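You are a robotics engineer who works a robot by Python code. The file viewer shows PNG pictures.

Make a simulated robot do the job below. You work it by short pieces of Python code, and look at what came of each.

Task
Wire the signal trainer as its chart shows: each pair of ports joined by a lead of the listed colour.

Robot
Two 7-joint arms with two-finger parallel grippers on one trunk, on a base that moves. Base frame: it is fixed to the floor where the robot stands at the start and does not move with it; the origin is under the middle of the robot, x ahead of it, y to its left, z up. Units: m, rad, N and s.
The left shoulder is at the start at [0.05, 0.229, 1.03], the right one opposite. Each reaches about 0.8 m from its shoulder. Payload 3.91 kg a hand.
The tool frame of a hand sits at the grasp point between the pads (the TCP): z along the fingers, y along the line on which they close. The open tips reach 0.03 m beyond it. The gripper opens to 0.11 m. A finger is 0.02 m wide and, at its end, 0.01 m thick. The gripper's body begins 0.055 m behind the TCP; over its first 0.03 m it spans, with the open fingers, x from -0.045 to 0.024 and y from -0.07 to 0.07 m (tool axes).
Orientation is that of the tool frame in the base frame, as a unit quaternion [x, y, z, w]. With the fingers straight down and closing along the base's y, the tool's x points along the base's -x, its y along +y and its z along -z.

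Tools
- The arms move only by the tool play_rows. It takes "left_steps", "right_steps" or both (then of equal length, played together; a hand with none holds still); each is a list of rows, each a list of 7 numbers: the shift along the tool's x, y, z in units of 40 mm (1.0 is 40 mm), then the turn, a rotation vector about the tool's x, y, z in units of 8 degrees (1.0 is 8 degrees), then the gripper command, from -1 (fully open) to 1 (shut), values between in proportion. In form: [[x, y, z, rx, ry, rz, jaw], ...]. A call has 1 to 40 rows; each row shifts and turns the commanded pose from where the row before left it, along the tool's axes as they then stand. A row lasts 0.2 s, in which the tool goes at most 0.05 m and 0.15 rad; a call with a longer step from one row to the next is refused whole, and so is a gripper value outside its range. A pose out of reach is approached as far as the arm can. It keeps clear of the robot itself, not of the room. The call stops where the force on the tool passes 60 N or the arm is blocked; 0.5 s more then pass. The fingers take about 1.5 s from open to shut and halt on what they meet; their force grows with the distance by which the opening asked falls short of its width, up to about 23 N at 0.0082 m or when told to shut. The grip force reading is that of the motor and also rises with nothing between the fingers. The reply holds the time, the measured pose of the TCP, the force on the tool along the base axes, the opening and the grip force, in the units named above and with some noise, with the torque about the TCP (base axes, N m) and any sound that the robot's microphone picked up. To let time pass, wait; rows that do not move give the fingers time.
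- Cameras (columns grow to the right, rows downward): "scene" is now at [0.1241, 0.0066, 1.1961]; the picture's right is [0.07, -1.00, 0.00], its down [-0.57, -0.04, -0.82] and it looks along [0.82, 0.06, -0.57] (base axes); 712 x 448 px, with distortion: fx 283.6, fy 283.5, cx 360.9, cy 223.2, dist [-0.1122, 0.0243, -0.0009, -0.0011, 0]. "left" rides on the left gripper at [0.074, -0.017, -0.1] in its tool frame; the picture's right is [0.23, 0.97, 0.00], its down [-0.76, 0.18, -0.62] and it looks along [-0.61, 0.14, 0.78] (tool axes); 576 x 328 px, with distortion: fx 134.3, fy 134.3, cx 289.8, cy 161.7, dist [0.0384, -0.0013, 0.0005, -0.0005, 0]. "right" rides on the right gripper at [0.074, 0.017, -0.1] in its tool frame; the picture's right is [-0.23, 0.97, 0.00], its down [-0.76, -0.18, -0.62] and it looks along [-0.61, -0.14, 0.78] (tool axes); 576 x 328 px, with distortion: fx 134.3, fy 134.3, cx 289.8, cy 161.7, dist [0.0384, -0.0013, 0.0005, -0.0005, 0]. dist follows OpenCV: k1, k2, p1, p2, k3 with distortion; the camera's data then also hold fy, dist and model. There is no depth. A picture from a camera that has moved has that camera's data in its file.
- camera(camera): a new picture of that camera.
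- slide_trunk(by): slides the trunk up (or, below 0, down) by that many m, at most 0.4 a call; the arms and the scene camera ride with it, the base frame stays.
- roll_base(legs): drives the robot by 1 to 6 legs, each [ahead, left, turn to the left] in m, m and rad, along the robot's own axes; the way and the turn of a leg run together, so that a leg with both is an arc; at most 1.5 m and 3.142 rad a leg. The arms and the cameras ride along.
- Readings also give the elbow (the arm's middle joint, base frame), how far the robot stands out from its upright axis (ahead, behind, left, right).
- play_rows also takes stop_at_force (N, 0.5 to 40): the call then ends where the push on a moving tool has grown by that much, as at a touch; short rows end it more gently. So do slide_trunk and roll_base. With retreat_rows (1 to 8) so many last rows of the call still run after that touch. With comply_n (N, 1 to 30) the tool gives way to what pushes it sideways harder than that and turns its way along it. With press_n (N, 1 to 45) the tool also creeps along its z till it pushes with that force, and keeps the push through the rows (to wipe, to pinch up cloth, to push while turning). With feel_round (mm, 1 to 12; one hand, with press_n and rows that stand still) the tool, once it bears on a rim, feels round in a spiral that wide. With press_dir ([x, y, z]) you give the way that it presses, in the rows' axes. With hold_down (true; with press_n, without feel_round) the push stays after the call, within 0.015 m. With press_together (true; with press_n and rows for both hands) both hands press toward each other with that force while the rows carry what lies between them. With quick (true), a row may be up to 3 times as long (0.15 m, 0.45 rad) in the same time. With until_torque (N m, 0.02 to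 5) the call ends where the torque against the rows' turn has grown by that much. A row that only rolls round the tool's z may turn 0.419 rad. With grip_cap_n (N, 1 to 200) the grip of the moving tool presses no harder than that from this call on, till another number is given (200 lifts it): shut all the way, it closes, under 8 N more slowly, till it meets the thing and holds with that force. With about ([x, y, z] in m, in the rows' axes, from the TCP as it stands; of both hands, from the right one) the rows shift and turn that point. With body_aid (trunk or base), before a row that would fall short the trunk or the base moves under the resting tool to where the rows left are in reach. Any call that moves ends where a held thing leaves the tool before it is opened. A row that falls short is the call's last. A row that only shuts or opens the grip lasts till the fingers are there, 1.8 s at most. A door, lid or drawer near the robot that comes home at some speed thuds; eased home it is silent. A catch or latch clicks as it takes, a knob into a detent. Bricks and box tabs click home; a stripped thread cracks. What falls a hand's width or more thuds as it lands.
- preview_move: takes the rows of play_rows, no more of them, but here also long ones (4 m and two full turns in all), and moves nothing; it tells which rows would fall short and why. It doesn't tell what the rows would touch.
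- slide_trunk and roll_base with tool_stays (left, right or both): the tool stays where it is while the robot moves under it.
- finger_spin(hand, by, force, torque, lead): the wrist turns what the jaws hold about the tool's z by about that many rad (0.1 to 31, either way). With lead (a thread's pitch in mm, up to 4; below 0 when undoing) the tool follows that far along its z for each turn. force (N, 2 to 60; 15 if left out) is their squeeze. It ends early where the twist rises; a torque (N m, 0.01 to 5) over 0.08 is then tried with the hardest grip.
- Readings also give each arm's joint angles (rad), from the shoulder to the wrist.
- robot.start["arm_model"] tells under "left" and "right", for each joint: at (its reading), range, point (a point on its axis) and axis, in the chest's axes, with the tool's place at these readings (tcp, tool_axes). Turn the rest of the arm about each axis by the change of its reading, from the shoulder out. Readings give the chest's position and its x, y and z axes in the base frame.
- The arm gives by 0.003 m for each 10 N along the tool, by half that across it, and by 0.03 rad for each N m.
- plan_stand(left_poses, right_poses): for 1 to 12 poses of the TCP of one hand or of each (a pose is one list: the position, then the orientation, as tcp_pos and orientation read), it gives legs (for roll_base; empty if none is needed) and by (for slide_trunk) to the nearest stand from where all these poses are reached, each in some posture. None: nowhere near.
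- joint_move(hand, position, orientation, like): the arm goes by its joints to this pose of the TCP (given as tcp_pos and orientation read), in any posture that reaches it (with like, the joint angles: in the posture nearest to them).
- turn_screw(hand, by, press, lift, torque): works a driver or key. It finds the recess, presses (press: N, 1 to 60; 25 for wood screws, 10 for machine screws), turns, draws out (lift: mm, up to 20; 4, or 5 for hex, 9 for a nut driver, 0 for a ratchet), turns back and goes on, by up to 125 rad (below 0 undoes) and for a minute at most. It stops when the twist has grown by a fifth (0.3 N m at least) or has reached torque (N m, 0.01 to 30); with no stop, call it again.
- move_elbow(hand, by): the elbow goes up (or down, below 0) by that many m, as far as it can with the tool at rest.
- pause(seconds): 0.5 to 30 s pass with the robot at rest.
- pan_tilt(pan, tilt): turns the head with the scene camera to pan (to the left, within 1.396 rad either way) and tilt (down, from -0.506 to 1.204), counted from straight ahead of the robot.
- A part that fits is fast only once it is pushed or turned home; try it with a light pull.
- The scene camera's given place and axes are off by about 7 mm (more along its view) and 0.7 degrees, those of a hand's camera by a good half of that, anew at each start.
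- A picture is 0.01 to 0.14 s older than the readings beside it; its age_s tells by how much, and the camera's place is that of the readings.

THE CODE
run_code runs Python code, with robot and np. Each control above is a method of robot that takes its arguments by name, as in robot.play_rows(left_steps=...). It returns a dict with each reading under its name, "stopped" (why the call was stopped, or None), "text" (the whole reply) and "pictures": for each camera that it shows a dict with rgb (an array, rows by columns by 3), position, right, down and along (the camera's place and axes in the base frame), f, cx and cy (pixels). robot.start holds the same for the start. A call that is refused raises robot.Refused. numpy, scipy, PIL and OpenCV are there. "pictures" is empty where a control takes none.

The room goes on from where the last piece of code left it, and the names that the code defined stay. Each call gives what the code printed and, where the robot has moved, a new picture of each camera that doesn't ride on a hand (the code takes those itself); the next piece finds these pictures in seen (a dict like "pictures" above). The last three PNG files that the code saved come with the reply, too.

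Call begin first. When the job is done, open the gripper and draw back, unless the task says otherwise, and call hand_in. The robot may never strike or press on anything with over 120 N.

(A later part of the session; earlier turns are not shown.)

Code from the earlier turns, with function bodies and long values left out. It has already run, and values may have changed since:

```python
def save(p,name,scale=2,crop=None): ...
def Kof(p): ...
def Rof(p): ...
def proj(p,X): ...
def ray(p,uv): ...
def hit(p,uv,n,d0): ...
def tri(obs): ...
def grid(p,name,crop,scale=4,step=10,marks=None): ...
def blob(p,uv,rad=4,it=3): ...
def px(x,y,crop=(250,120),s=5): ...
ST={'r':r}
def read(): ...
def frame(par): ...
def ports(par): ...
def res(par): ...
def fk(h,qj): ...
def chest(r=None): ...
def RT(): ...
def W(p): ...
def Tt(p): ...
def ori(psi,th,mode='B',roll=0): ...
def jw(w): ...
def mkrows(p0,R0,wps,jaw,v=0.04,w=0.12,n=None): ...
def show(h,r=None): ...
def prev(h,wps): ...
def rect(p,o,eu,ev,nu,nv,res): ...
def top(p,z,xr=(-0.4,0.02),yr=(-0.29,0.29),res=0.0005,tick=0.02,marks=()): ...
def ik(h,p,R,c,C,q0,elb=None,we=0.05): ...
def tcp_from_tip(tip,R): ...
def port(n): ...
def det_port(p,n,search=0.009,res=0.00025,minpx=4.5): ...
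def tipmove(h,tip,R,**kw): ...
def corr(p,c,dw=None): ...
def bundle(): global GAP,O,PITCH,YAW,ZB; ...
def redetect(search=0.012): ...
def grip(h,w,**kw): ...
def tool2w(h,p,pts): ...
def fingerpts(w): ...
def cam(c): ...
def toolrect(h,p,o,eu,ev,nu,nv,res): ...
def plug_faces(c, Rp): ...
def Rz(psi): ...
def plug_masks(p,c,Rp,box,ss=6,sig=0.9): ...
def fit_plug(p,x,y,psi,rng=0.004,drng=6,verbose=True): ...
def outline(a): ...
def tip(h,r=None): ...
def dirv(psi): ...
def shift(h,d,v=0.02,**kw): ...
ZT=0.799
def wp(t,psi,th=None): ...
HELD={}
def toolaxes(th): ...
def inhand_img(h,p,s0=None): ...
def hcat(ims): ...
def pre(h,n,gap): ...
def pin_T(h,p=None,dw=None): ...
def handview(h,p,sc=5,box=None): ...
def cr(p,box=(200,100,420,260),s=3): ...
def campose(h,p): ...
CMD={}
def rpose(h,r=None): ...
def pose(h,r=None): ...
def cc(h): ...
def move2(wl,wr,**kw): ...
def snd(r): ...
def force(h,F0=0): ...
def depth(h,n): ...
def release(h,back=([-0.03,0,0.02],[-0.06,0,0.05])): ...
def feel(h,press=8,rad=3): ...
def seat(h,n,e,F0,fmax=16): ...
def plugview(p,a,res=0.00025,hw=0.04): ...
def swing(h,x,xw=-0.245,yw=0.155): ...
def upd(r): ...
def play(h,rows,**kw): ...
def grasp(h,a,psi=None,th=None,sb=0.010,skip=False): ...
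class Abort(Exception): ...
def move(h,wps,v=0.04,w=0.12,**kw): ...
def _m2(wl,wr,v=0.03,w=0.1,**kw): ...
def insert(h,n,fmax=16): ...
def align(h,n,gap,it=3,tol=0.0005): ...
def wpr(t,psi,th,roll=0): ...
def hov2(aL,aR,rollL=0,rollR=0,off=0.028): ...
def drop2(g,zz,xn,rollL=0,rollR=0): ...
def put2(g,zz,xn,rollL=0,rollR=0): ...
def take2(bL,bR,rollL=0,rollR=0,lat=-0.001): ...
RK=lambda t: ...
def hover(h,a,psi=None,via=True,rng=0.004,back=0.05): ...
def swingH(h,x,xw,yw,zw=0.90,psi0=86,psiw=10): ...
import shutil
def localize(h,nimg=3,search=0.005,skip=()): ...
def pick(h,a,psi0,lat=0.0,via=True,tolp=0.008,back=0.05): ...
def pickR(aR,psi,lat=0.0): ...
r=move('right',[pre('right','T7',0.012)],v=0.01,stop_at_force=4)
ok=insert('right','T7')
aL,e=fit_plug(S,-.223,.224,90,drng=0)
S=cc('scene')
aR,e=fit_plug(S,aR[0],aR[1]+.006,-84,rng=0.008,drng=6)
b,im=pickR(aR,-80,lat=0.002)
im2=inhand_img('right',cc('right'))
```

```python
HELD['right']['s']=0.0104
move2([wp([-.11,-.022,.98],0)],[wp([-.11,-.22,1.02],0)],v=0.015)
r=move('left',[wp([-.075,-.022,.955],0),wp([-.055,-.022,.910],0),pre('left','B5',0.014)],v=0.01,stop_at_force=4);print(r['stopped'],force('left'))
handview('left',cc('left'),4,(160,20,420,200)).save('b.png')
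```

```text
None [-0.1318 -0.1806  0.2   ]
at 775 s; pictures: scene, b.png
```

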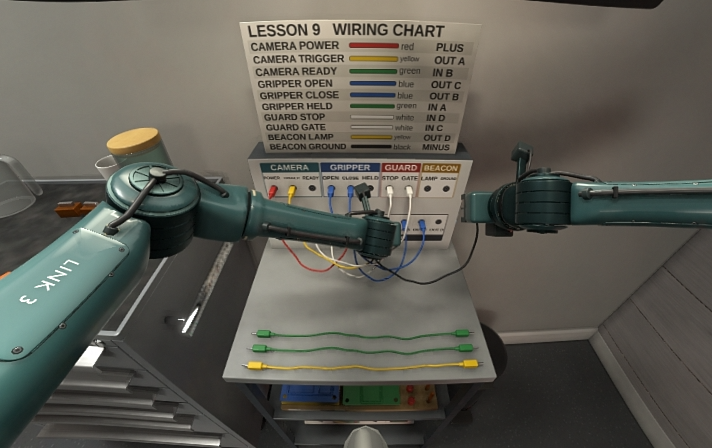

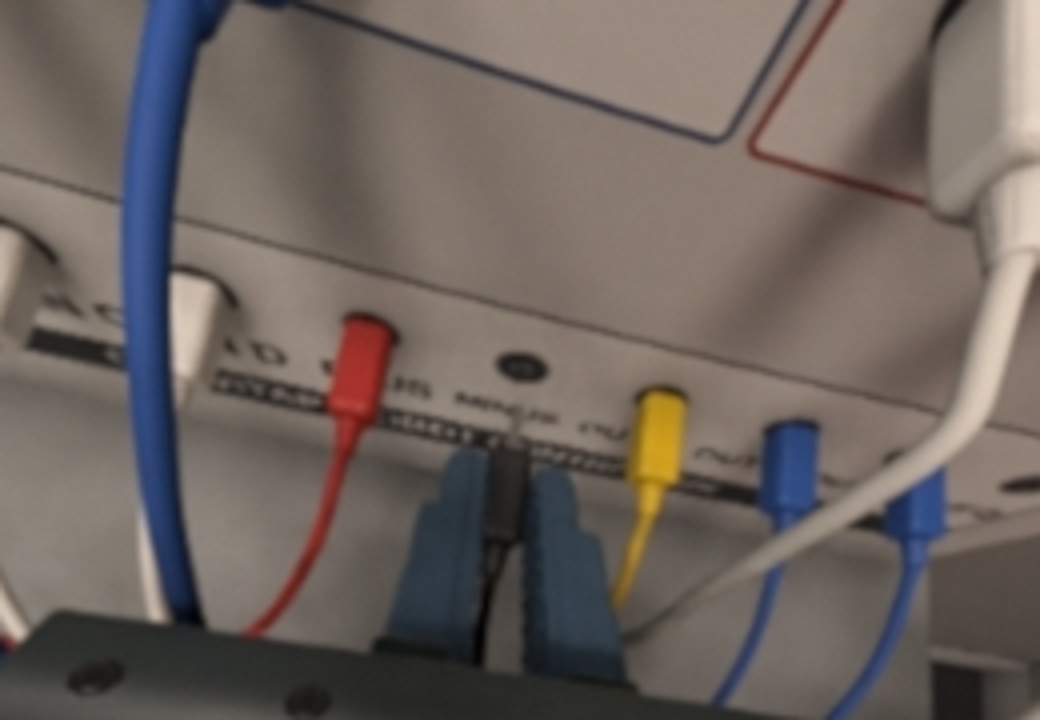

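```python
ok=insert('left','B5');print(ok);assert ok
shutil.copy('a.png','b.png')
assert release('left',([-0.03,0,0.02],[-0.06,0,0.06]))
r=move('left',[wp([-.19,0.0,1.01],0)],v=0.02,stop_at_force=3);assert not r['stopped']
move('left',[wp([-.21,.2,1.0],0)])
move('right',[pre('right','T9',0.05)],v=0.02);r=move('right',[pre('right','T9',0.012)],v=0.01,stop_at_force=4);assert not r['stopped']
ok=insert('right','T9');print(ok);assert ok
assert release('right',([-0.03,0,0.015],[-0.07,0,0.02]))
move('right',[wp([-.21,-.24,1.0],0)]);read();S=cc('scene');save(S,'c.png',3,(200,150,510,400))
```

```text
left ['B1', 'B5', 'B9'] dpos [ 0.5  2.1 -0.5] pin-port mm [-13.5  -0.7   0.3]
left ['B1', 'B5', 'B9'] dpos [ 0.1  1.5 -0.4] pin-port mm [-3.8 -0.1 -1.6]
left ['B1', 'B5', 'B9'] dpos [0.1 1.5 0.3] pin-port mm [-4.2  0.1  0.6]
left ['B1'] dpos [ 0.   1.3 -0.3] pin-port mm [ 5.6 -0.4  0.4]
  F [-3.5  1.2 -2.8]
  >> heard: snap
left ['B1'] dpos [-1.   1.2 -0.9] pin-port mm [13.4 -0.2  0.1]
push ['heard: snap'] [-3.1  1.6 -1.4]
True
unloaded [-1.1  1.2 -0.4]
right ['T5', 'T8', 'T9'] dpos [-0.1 -2.3 -0.8] pin-port mm [-11.6  -1.7   1. ]
right ['T5', 'T8', 'T9'] dpos [-0.1 -1.3  0.4] pin-port mm [-4.2  0.3  0.3]
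right ['T5', 'T8'] dpos [0.2 0.1 0. ] pin-port mm [ 4.6 -0.1 -0.9]
  F [-4.3 -0.8  0.5]
  >> heard: snap
right ['T5', 'T8'] dpos [ 0.3 -2.  -0. ] pin-port mm [14.1  0.1 -1.1]
push ['heard: snap'] [-4.4 -1.7  1. ]
True
unloaded [-2.2  0.4 -0.8]
at 820 s; pictures: scene, b.png, a.png, c.png
```

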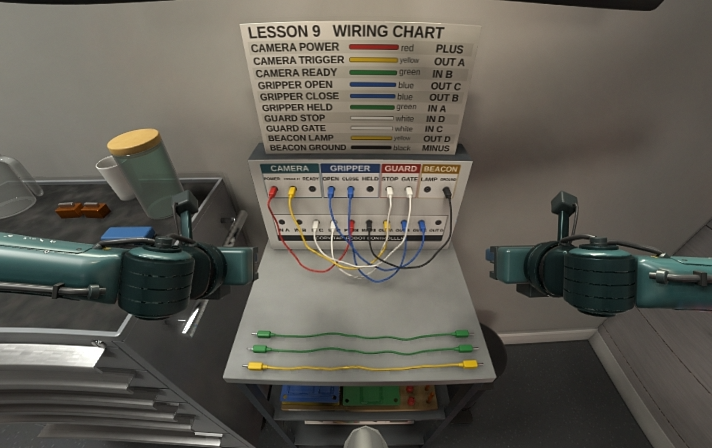

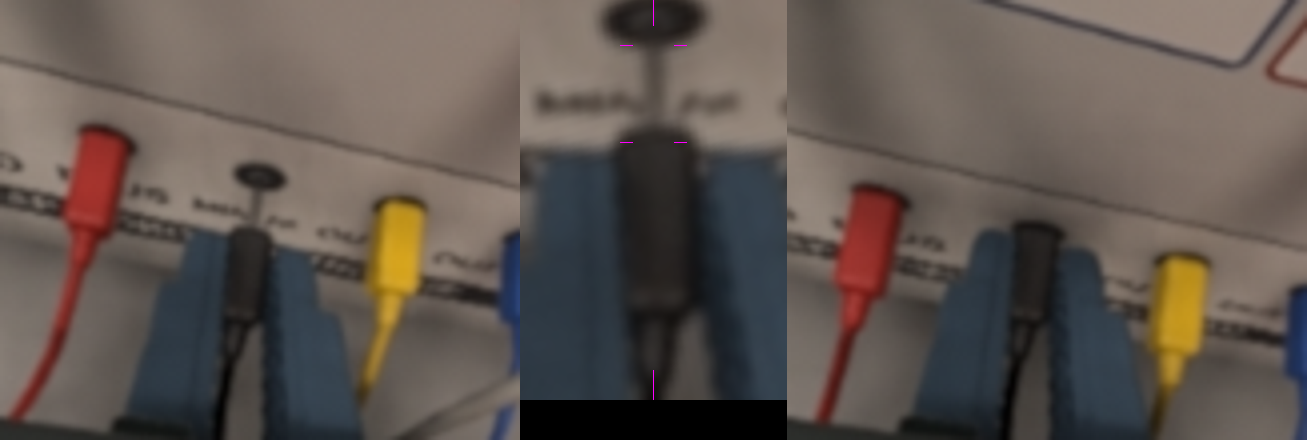

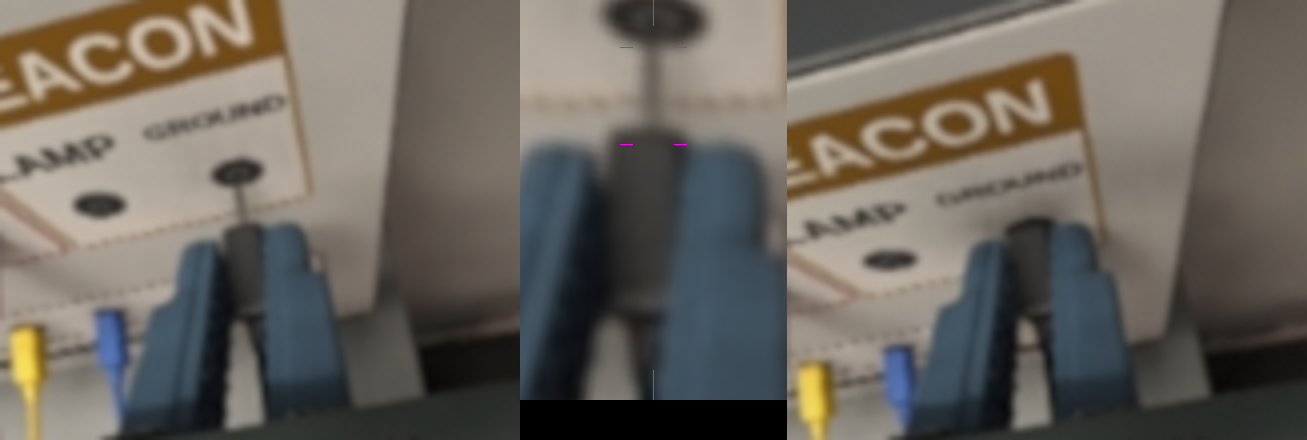

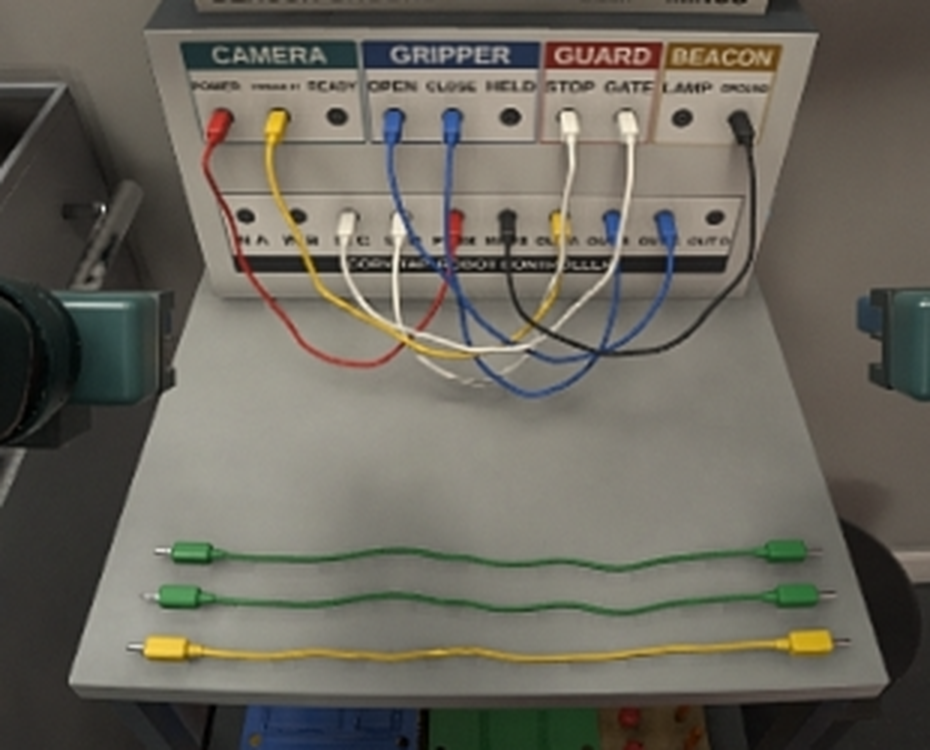

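```python
aL,e=fit_plug(S,-.254,.214,90,drng=0);aR,e=fit_plug(S,-.255,-.227,-90,drng=0)
b,im=pick('left',aL,90)
swingH('left',b[0],-.195,.14);read()
S=cc('scene');aR,e=fit_plug(S,aR[0],aR[1]+.006,-84,rng=0.008,drng=6)
hcat([im,inhand_img('left',cc('left')),plugview(S,aR)]).save('a.png')
```

```text
plug [-0.2539  0.2141 84.292 ] res 0.220
plug [ -0.2552  -0.2282 -88.6099] res 0.174
plug [-0.2522  0.2137 89.9817] res 0.204
touch [-0.2515  0.2015  0.8067] exp [-0.2522  0.2037] 0.8067
grip 0.0122 23.3 [-0.1, 0.3, -0.1]
s 0.0134
plug [ -0.2538  -0.2216 -80.0756] res 0.168
at 837 s; pictures: scene, a.png
```

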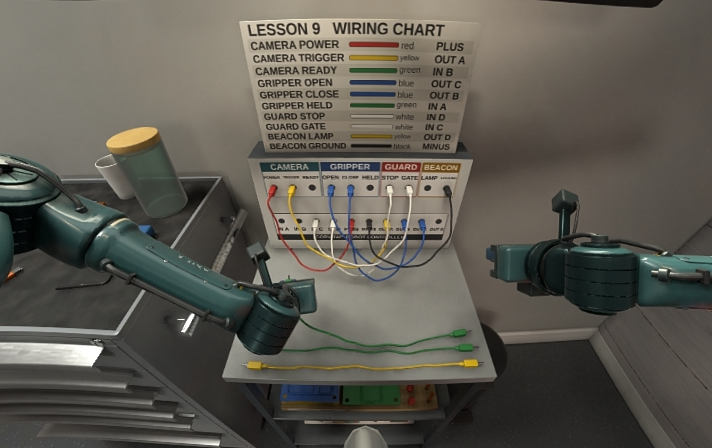

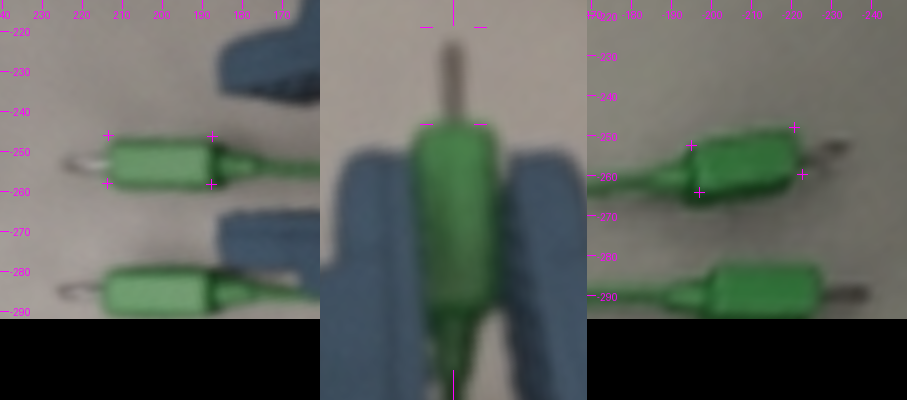

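```python
HELD['left']['s']=0.0115
b,im=pickR(aR,-81,lat=0.002)
swingH('right',b[0],-.2,.15,psi0=78,psiw=0);read();im2=inhand_img('right',cc('right'))
move2([wp([-.20,.13,.99],0),wp([-.17,.172,.99],0)],[wp([-.20,-.14,.99],0),wp([-.16,-.03,1.03],0)]);read()
hcat([im,im2]).save('a.png');save(cc('left'),'b.png',2.2)
```

```text
plug [ -0.2508  -0.2191 -80.1219] res 0.486
touch [-0.2524 -0.2084  0.8064] exp [-0.2505 -0.2093] 0.8067
grip 0.0119 22.9 [-1.0, 0.0, -0.6]
s 0.0123
at 856 s; pictures: scene, a.png, b.png
```

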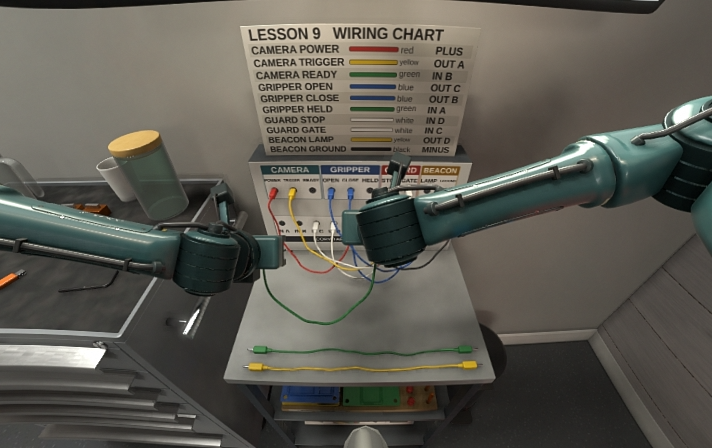

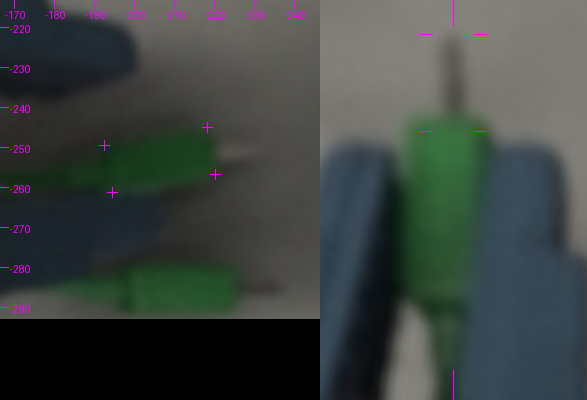

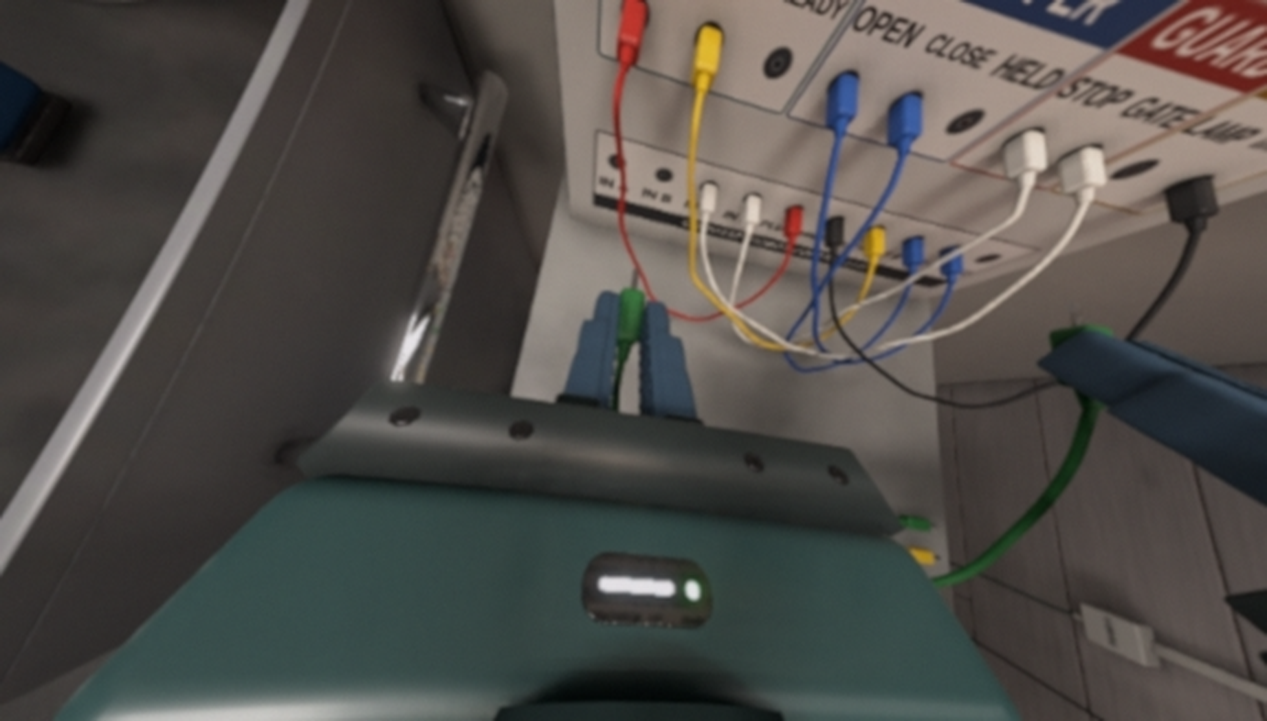

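```python
move2([wp([-.12,.17,.97],0)],[wp([-.12,-.03,1.03],0)],v=0.015)
r=move('left',[wp([-.075,.168,.94],0),wp([-.058,.16,.915],0),pre('left','B1',0.016)],v=0.008,stop_at_force=4);print(r['stopped'],force('left'))
handview('left',cc('left'),4,(160,20,420,200)).save('b.png')
```

```text
None [ 0.1796 -0.7401 -0.3   ]
at 863 s; pictures: scene, b.png
```

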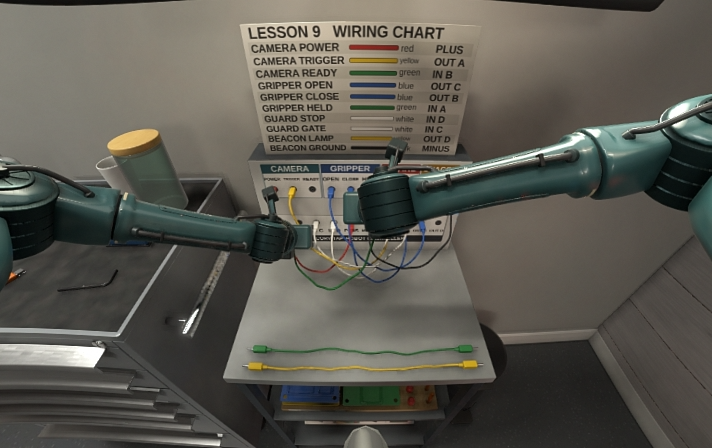

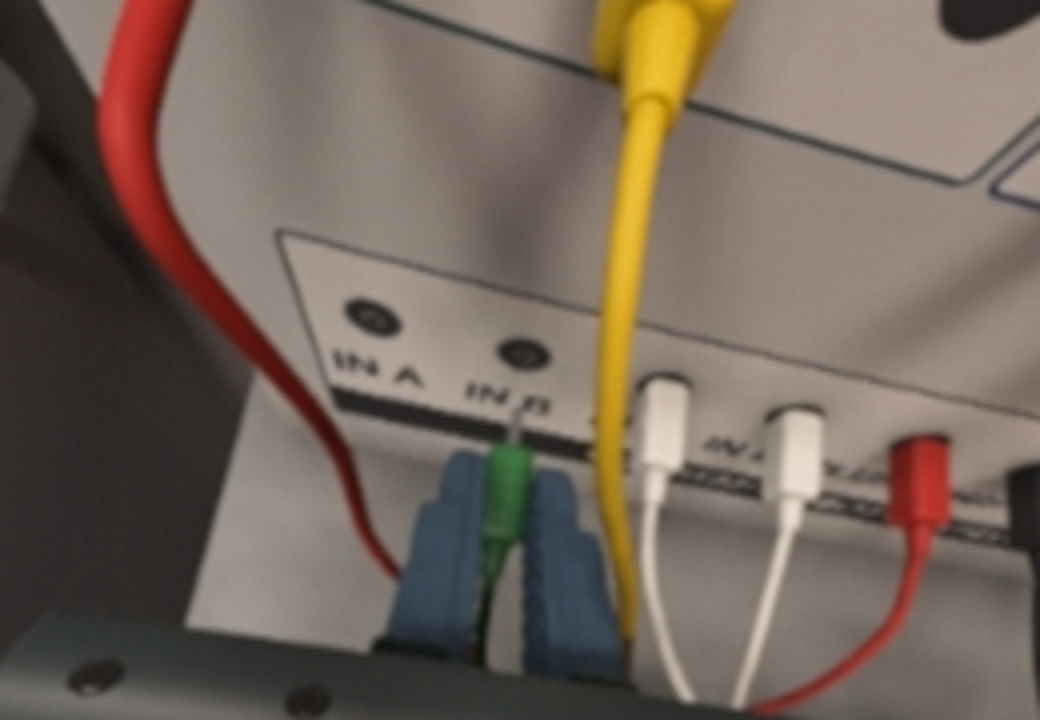

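```python
ok=insert('left','B1');print(ok);assert ok
shutil.copy('a.png','b.png')
assert release('left',([-0.03,0.003,0.02],[-0.06,0.01,0.06]))
r=move('left',[wp([-.19,0.18,1.01],0)],v=0.02,stop_at_force=3);assert not r['stopped']
move('left',[wp([-.2,.27,1.03],0)])
move('right',[wp([-.12,.11,1.03],0),pre('right','T2',0.05)],v=0.02);r=move('right',[pre('right','T2',0.012)],v=0.01,stop_at_force=4);assert not r['stopped']
ok=insert('right','T2');print(ok);assert ok
assert release('right',([-0.03,0,0.015],[-0.07,0,0.025]))
move('right',[wp([-.2,-.05,1.03],0),wp([-.21,-.22,1.0],0)]);read();S=cc('scene');save(S,'c.png',3,(200,150,510,400))
```

```text
left ['B0', 'B1'] dpos [-0.7  1.5 -0.5] pin-port mm [-16.3  -0.8  -0.7]
left ['B0', 'B1'] dpos [-0.9 -0.1 -0.1] pin-port mm [-3.7  0.6 -1.3]
left ['B0', 'B1'] dpos [-0.2  0.2  0. ] pin-port mm [-3.8  0.3 -0.2]
left ['T2', 'B0'] dpos [-0.1  2.3 -0.6] pin-port mm [ 6.4  0.1 -0.2]
  F [-2.8  0.6  0.4]
  >> heard: snap
left ['T2', 'B0'] dpos [-0.6  0.9  0.6] pin-port mm [14.2  0.  -0.4]
push ['heard: snap'] [-3.9  1.   0.4]
True
unloaded [-0.3 -0.5  0.1]
right ['T2', 'T5'] dpos [ 0.4 -1.4 -1.5] pin-port mm [-10.2   0.3  -1.8]
right ['T2', 'T5'] dpos [-0.5 -0.3  0.2] pin-port mm [-4.7 -0.1  0.4]
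right ['T5'] dpos [ 0.1 -0.5 -0.5] pin-port mm [ 5.1 -0.3 -0.7]
  F [-3.7  1.2 -1.7]
  >> heard: snap
right ['T5'] dpos [-0.5 -0.7 -0.7] pin-port mm [14.6 -0.1 -0.4]
push ['heard: snap'] [-2.5 -1.5 -2.9]
True
unloaded [-1.5  0.3 -2.4]
at 911 s; pictures: scene, b.png, a.png, c.png
```

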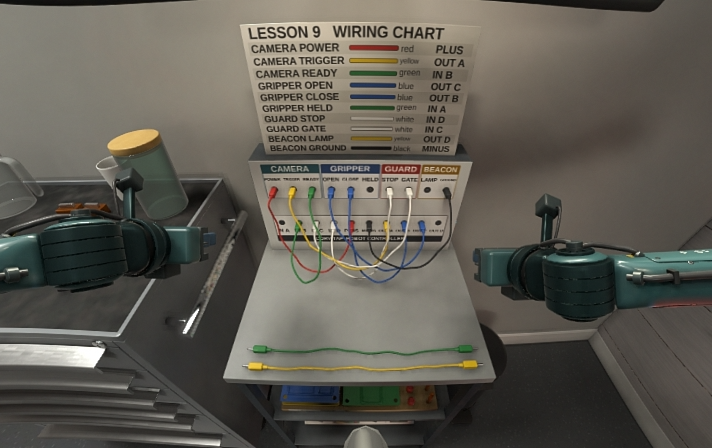

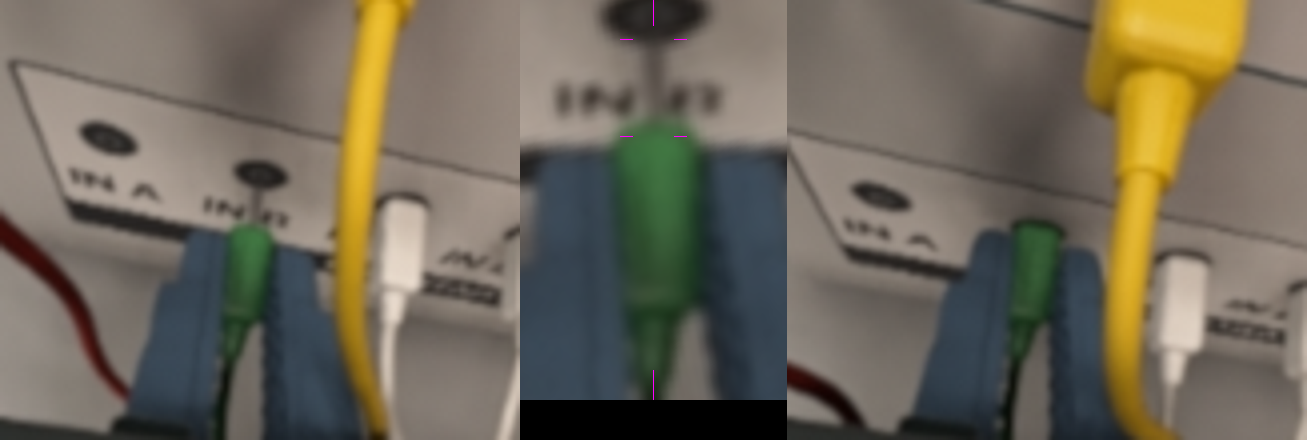

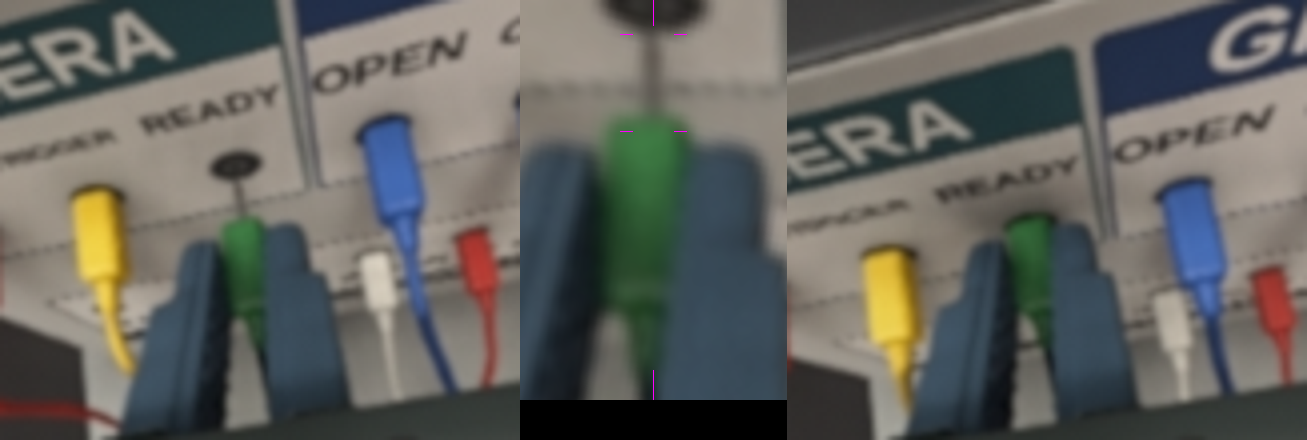

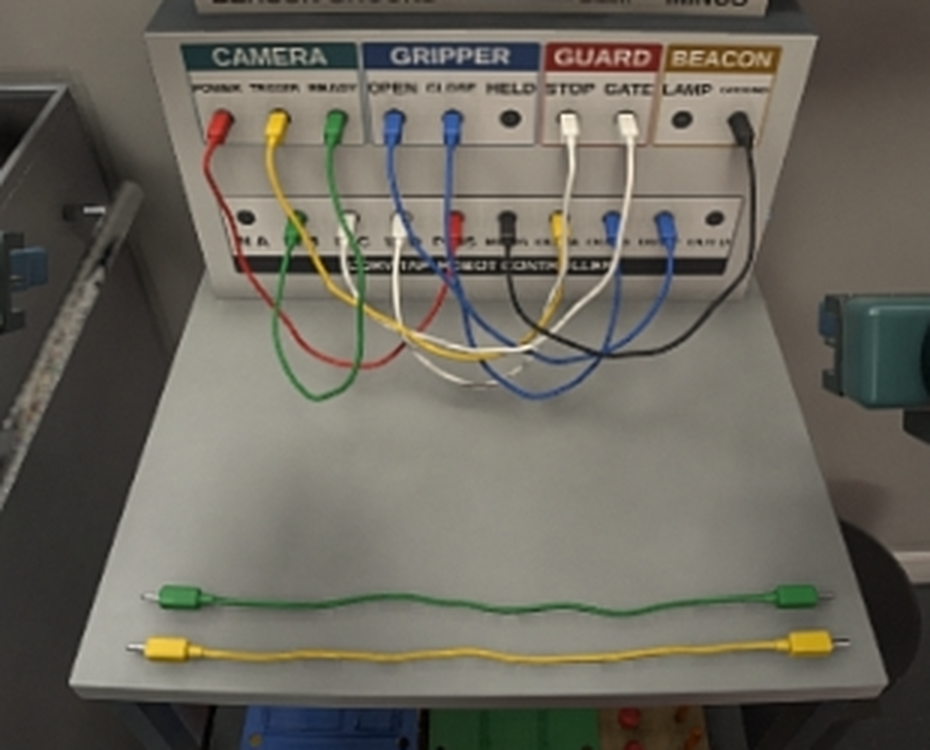

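```python
move('left',[wp([-.21,.2,1.0],0)])
aL,e=fit_plug(S,-.287,.214,90,drng=0);aR,e=fit_plug(S,-.288,-.227,-90,drng=0)
b,im=pick('left',aL,90)
swingH('left',b[0],-.215,.135);read()
S=cc('scene');aR,e=fit_plug(S,aR[0],aR[1]+.006,-84,rng=0.008,drng=6)
hcat([im,inhand_img('left',cc('left')),plugview(S,aR)]).save('a.png')
```

```text
plug [-0.2871  0.2137 85.4121] res 0.191
plug [ -0.2888  -0.2276 -92.2569] res 0.159
plug [-0.2862  0.2139 88.9091] res 0.309
touch [-0.2851  0.2028  0.808 ] exp [-0.2865  0.2039] 0.8067
grip 0.0121 22.8 [0.1, -0.1, 0.4]
s 0.0122
plug [ -0.2868  -0.2286 -84.9292] res 0.145
at 928 s; pictures: scene, a.png
```

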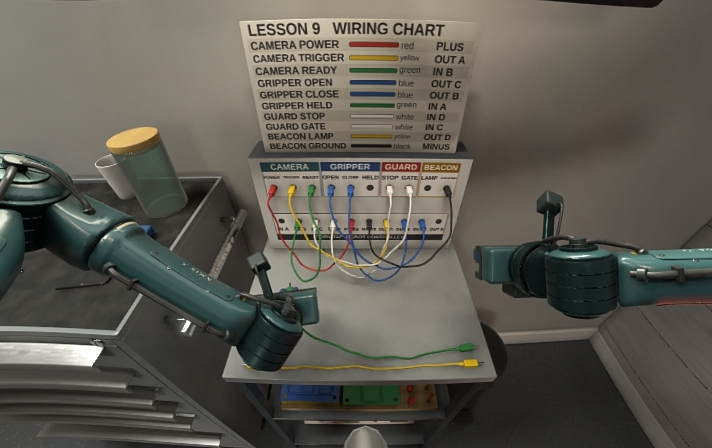

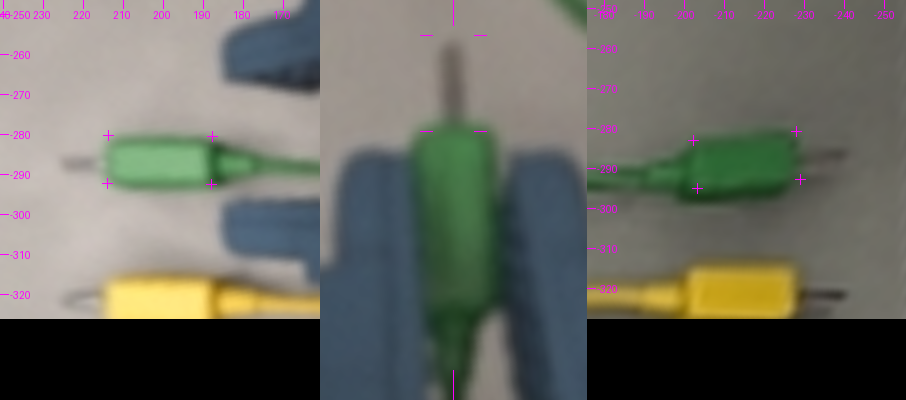

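```python
HELD['left']['s']=0.0107
move('left',[wp([-.21,.14,.90],5)],v=0.01)
b,im=pickR(aR,-85,lat=0.0015,)
swingH('right',b[0],-.21,.15,psi0=82,psiw=0);read();im2=inhand_img('right',cc('right'))
move2([wp([-.21,.14,.99],0),wp([-.19,.225,.99],0),wp([-.12,.228,.96],0)],[wp([-.21,-.14,.99],0),wp([-.18,-.02,1.03],0),wp([-.12,.0,1.03],0)]);read()
hcat([im,im2]).save('a.png')
r=move('left',[wp([-.065,.226,.915],0),wp([-.052,.21,.903],0),pre('left','B0',0.018)],v=0.008,stop_at_force=4);print(r['stopped'],force('left'))
handview('left',cc('left'),4,(160,20,420,200)).save('b.png')
```

```text
plug [ -0.2852  -0.2124 -88.6669] res 0.437
Traceback (most recent call last):
  File "code91", line 4, in <module>
    b,im=pickR(aR,-85,lat=0.0015,)
         ~~~~~^^^^^^^^^^^^^^^^^^^^
  File "code78", line 10, in pickR
    hcat([im,handview('right',p,4)]).save('a.png');raise Abort('fit doubtful')
                                                   ^^^^^^^^^^^^^^^^^^^^^^^^^^^
Abort: fit doubtful
at 935 s; pictures: scene, a.png
```

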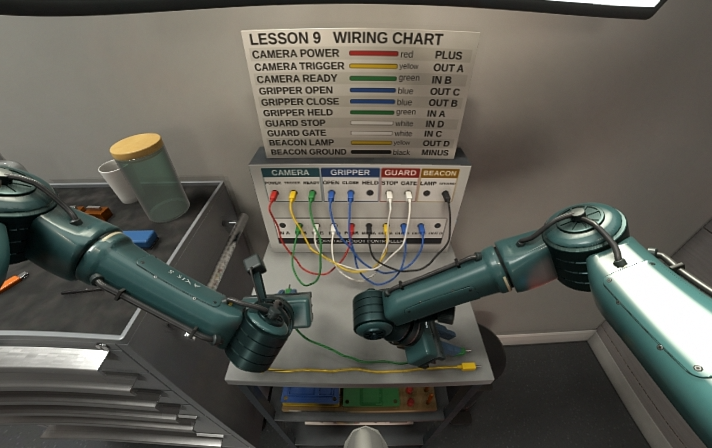

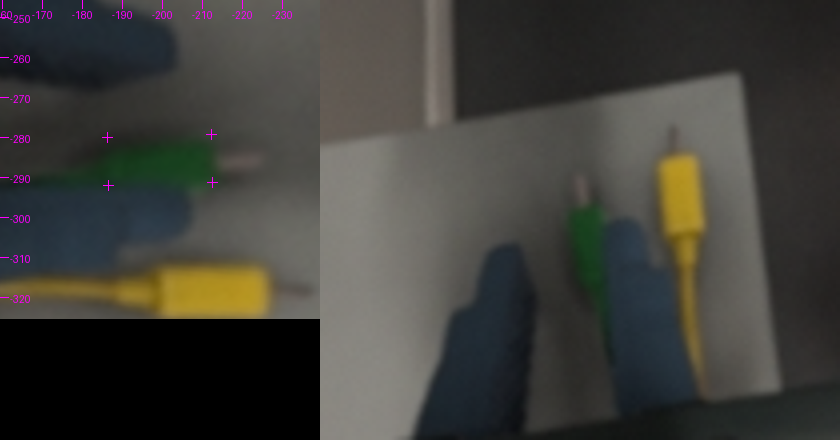

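```python
move('right',[wp(np.array([-.282,-.213,ZT+.04])-0.048*dirv(-85),-85)],v=0.01);read()
p=cc('right');b,e=fit_plug(p,-.286,-.213,-85,drng=0);plugview(p,b,0.0002).save('a.png')
```

```text
plug [ -0.2847  -0.2115 -87.7198] res 0.372
at 936 s; pictures: scene, a.png
```

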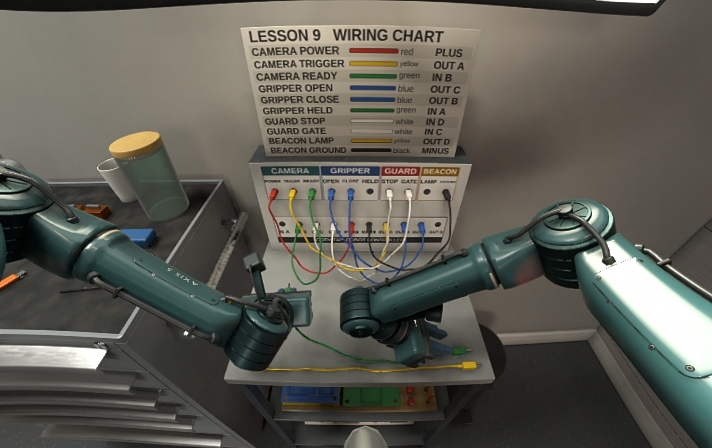

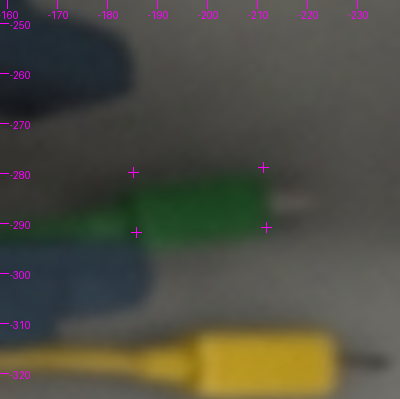

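```python
b=np.array([-.2862,-.212,-85.])
assert grasp('right',b+[0.0015,0,0],-86)
swingH('right',b[0],-.21,.15,psi0=82,psiw=0);read();im2=inhand_img('right',cc('right'))
move2([wp([-.21,.14,.99],0),wp([-.19,.225,.99],0),wp([-.12,.228,.96],0)],[wp([-.21,-.14,.99],0),wp([-.18,-.02,1.03],0),wp([-.12,.0,1.03],0)]);read()
r=move('left',[wp([-.065,.226,.915],0),wp([-.052,.21,.903],0),pre('left','B0',0.018)],v=0.008,stop_at_force=4);print(r['stopped'],force('left'))
hcat([im2,handview('left',cc('left'),4,(160,20,420,200))]).save('b.png')
```

```text
touch [-0.2877 -0.2019  0.8061] exp [-0.2856 -0.202 ] 0.8067
grip 0.0121 23.3 [0.2, -0.3, 0.5]
s 0.0115
None [-0.2958  0.0498  0.6   ]
at 956 s; pictures: scene, b.png
```

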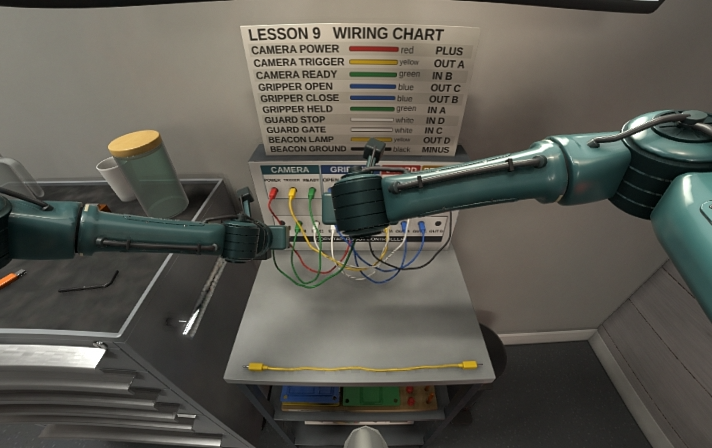

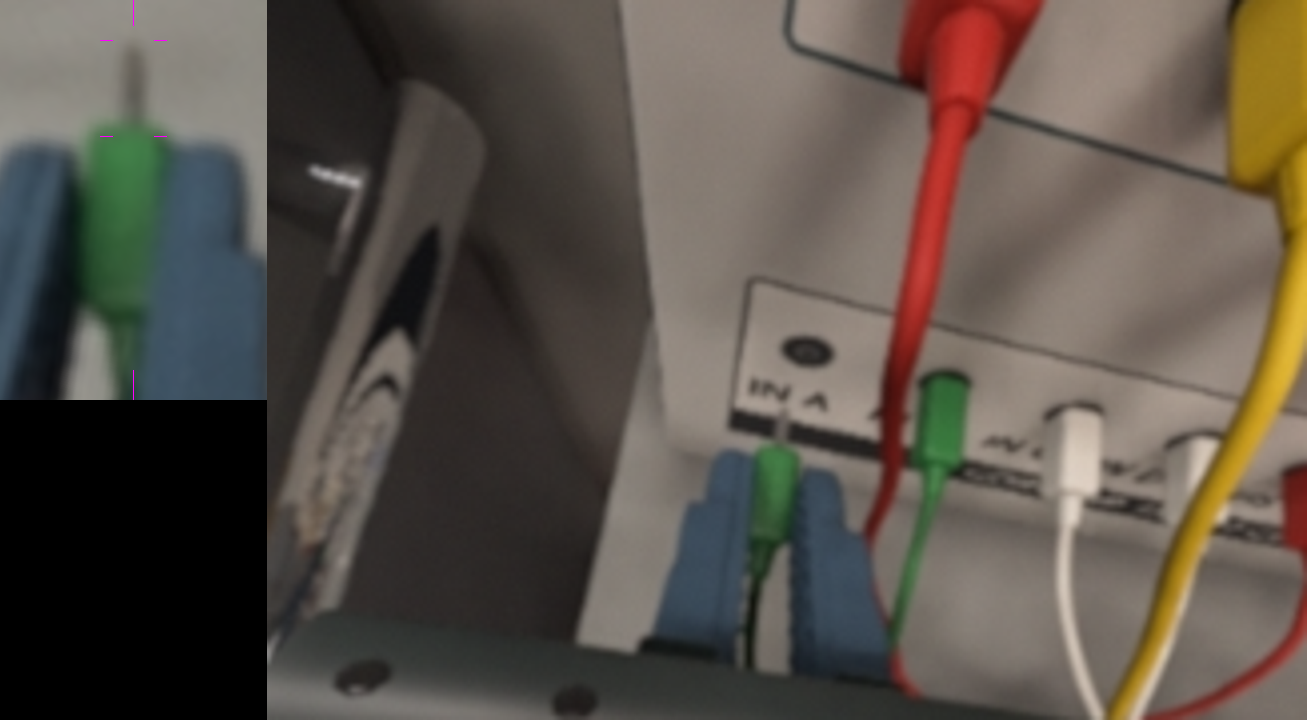

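```python
HELD['right']['s']=0.011
ok=insert('left','B0');print(ok);assert ok
shutil.copy('a.png','b.png')
assert release('left',([-0.03,0.005,0.02],[-0.06,0.015,0.06]))
r=move('left',[wp([-.19,0.22,1.01],0)],v=0.02,stop_at_force=3);assert not r['stopped']
move('right',[pre('right','T5',0.05)],v=0.02);r=move('right',[pre('right','T5',0.012)],v=0.01,stop_at_force=4);assert not r['stopped']
ok=insert('right','T5');print(ok);assert ok
assert release('right',([-0.03,0,0.015],[-0.07,0,0.025]))
move('right',[wp([-.2,-.1,1.03],0),wp([-.21,-.22,1.0],0)]);read();S=cc('scene');save(S,'c.png',3,(200,150,510,400))
```

```text
left ['B0'] dpos [-0.5  1.6 -0.3] pin-port mm [-19.5   3.8  -0.4]
left ['B0'] dpos [-0.6  2.1 -0.4] pin-port mm [-3.5  0.7  0.5]
left ['B0'] dpos [0.1 1.  0. ] pin-port mm [-4.1 -0.2  1.4]
left ['B0'] dpos [-0.2  1.3 -0.1] pin-port mm [-3.8 -0.2 -0.6]
left [] dpos [-0.5  1.5 -0.3] pin-port mm [ 5.2 -0.4 -0.4]
  F [-2.1  0.3  2.3]
  >> heard: snap
left [] dpos [-0.5  1.5 -0.3] pin-port mm [13.5 -1.1  1. ]
push ['heard: snap'] [-3.9  1.2  1.3]
True
unloaded [-1.7 -0.3  0.8]
right ['T5', 'T8'] dpos [-1.  -1.4 -0.8] pin-port mm [-10.5   1.6   2. ]
right ['T5', 'T8'] dpos [-0.2 -0.6 -0.7] pin-port mm [-4.9 -0.9 -0.8]
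right ['T5', 'T8'] dpos [ 0.1 -0.7 -1.5] pin-port mm [-4.   0.3  0.3]
right ['T8'] dpos [ 0.3 -0.7 -0.3] pin-port mm [ 5.1  0.2 -0.3]
  F [-3.  -2.   0.4]
  >> heard: snap
right ['T8'] dpos [-0.5 -0.3 -1.1] pin-port mm [13.9  1.   0.8]
push ['heard: snap'] [-4.6 -3.5 -0.7]
True
unloaded [-0.5 -2.2 -0.5]
at 1002 s; pictures: scene, b.png, a.png, c.png
```

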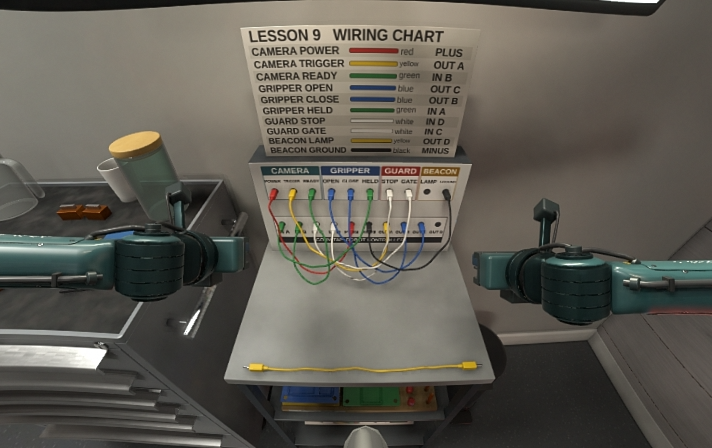

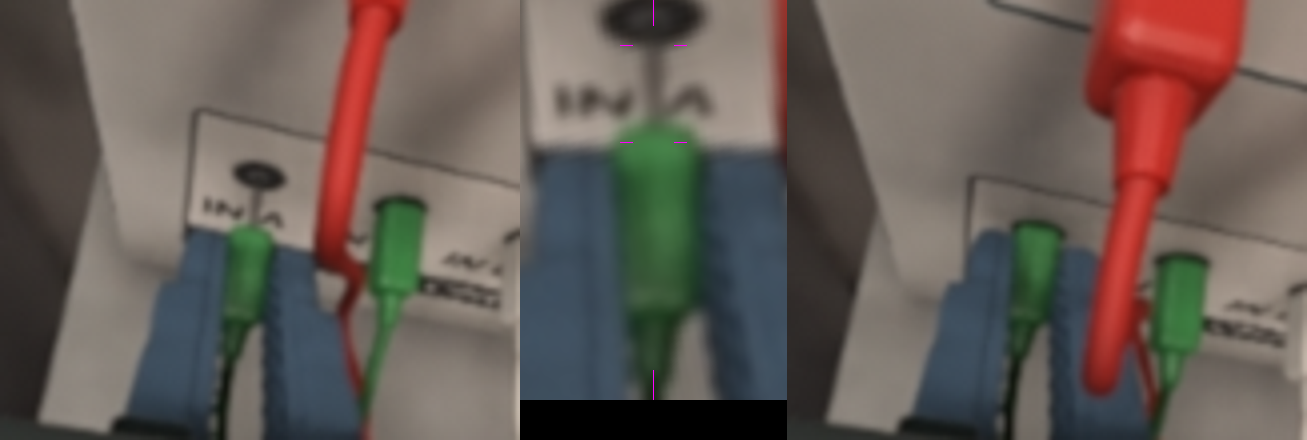

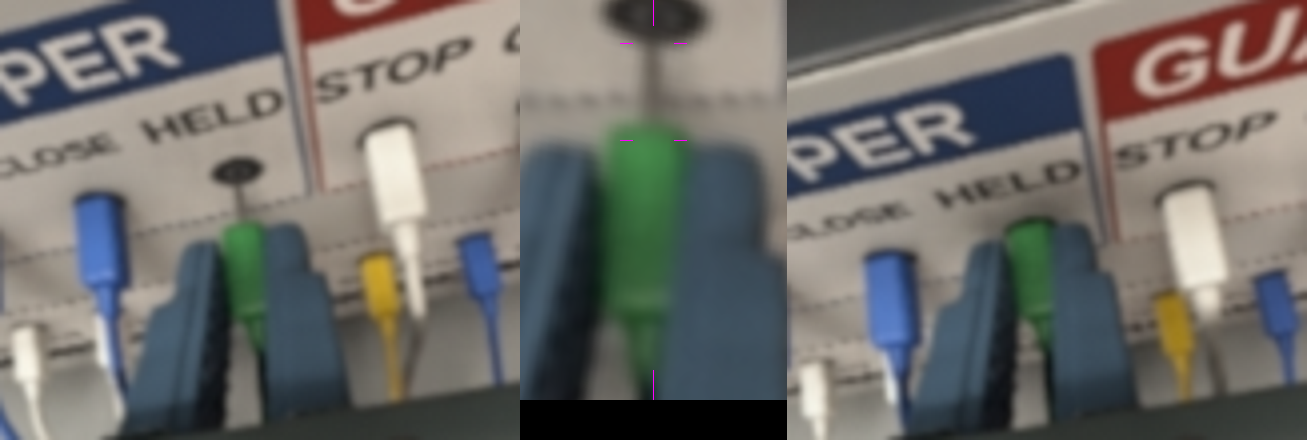

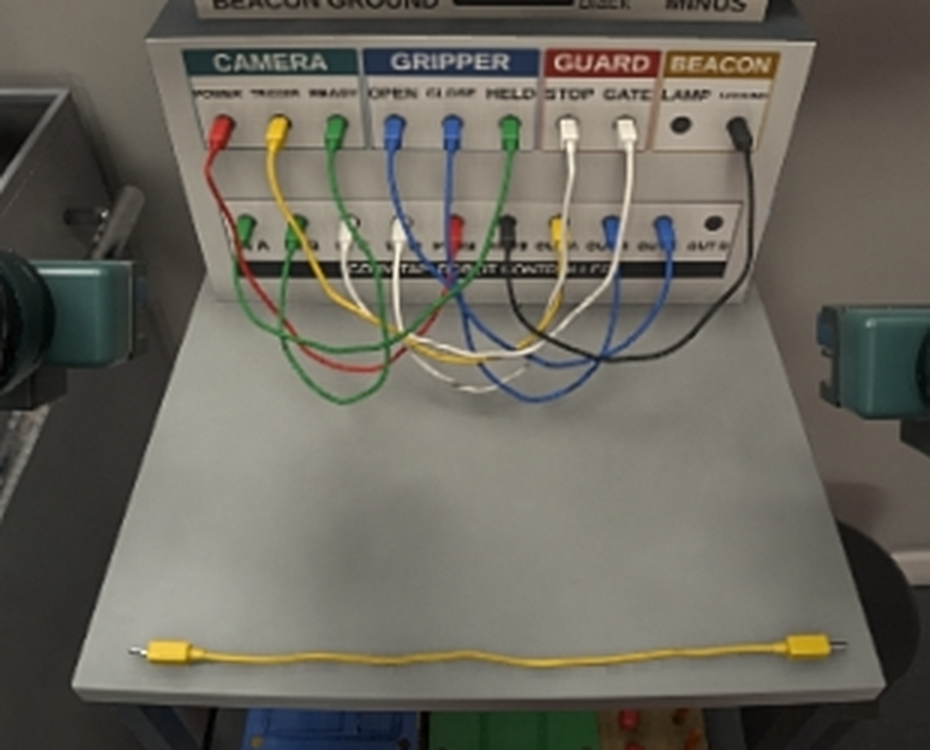

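```python
print(prev('left',[wp([-.13,-.03,1.03],0),wp([-.08,-.154,1.01],0),wp([0.0,-.154,1.0],0)]))
c,C=chest();t=wp([0.0,-.154,1.0],0);print(ik('left',t[0],t[1],c,C,np.array(ST['r']['left_joint angles'])))
aL,e=fit_plug(S,-.322,.214,90,drng=0);aR,e=fit_plug(S,-.320,-.227,-90,drng=0)
b,im=pick('left',aL,90)
swing('left',b[0],xw=-.235,yw=.142);read()
S=cc('scene');aR,e=fit_plug(S,aR[0],aR[1]+.006,-86,rng=0.008,drng=6)
hcat([im,inhand_img('left',cc('left')),plugview(S,aR)]).save('a.png')
```

```text
every row is in reach
(array([ 1.4403, -0.3814, -1.5769,  0.6196,  0.6473, -1.0967, -1.8884]), np.float64(0.0031181562758878212), array([-0.3439,  0.094 ,  1.1653]))
plug [-0.3244  0.2135 91.9345] res 0.220
plug [ -0.3221  -0.2262 -93.1498] res 0.134
plug [-0.3228  0.2133 90.3167] res 0.202
touch [-0.3206  0.2042  0.8073] exp [-0.3227  0.2033] 0.8067
grip 0.012 23.0 [0.0, 0.2, 0.6]
s 0.0104
plug [ -0.3214  -0.2201 -92.2037] res 0.112
at 1019 s; pictures: scene, a.png
```

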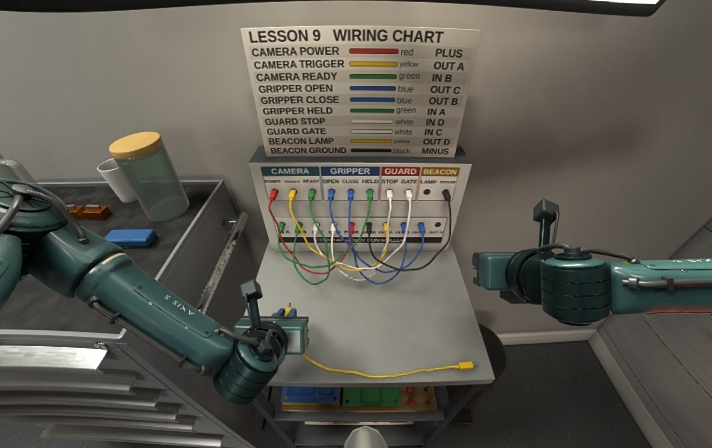

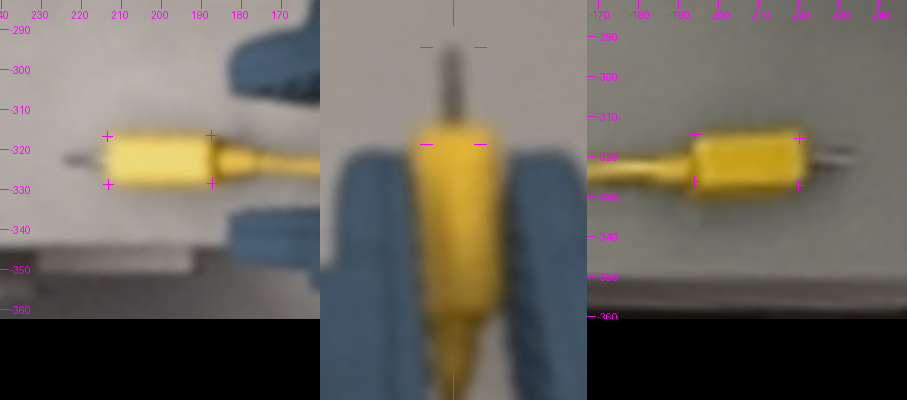

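```python
b,im=pickR(aR,-89,lat=0.0)
swing('right',b[0],xw=-.235,yw=0.15);read();im2=inhand_img('right',cc('right'))
move2([wp([-.21,.13,.99],0),wp([-.2,.08,1.03],0)],[wp([-.21,-.14,.99],0),wp([-.2,-.14,1.0],0)])
r=upd(robot.roll_base(legs=[[0.0,-0.09,0]]));CMD.clear();print(r['stopped'],Tt(r['chest position']),r['robot x, y, heading'],r['left_width'],r['right_width']);read()
for h in('left','right'):
    p,dw=localize(h,search=0.01);print(tip(h))
hcat([im,im2]).save('a.png');save(p,'b.png',2.2)
```

```text
plug [ -0.3185  -0.2182 -86.5774] res 0.160
touch [-0.3196 -0.2088  0.8069] exp [-0.3191 -0.2082] 0.8067
grip 0.0121 22.9 [0.8, 0.5, -0.8]
s 0.0106
None [-0.6739 -0.0865  1.1834] [0.3632, -0.1524, 0.152] 0.012 0.0121
left ['T8', 'B9'] dpos [-0.2  1.1 -0.1][-0.1996 -0.0104  1.0297]
right ['T8', 'B9'] dpos [ 0.3 -0.9  0. ][-0.2018 -0.231   0.9986]
at 1041 s; pictures: scene, a.png, b.png
```

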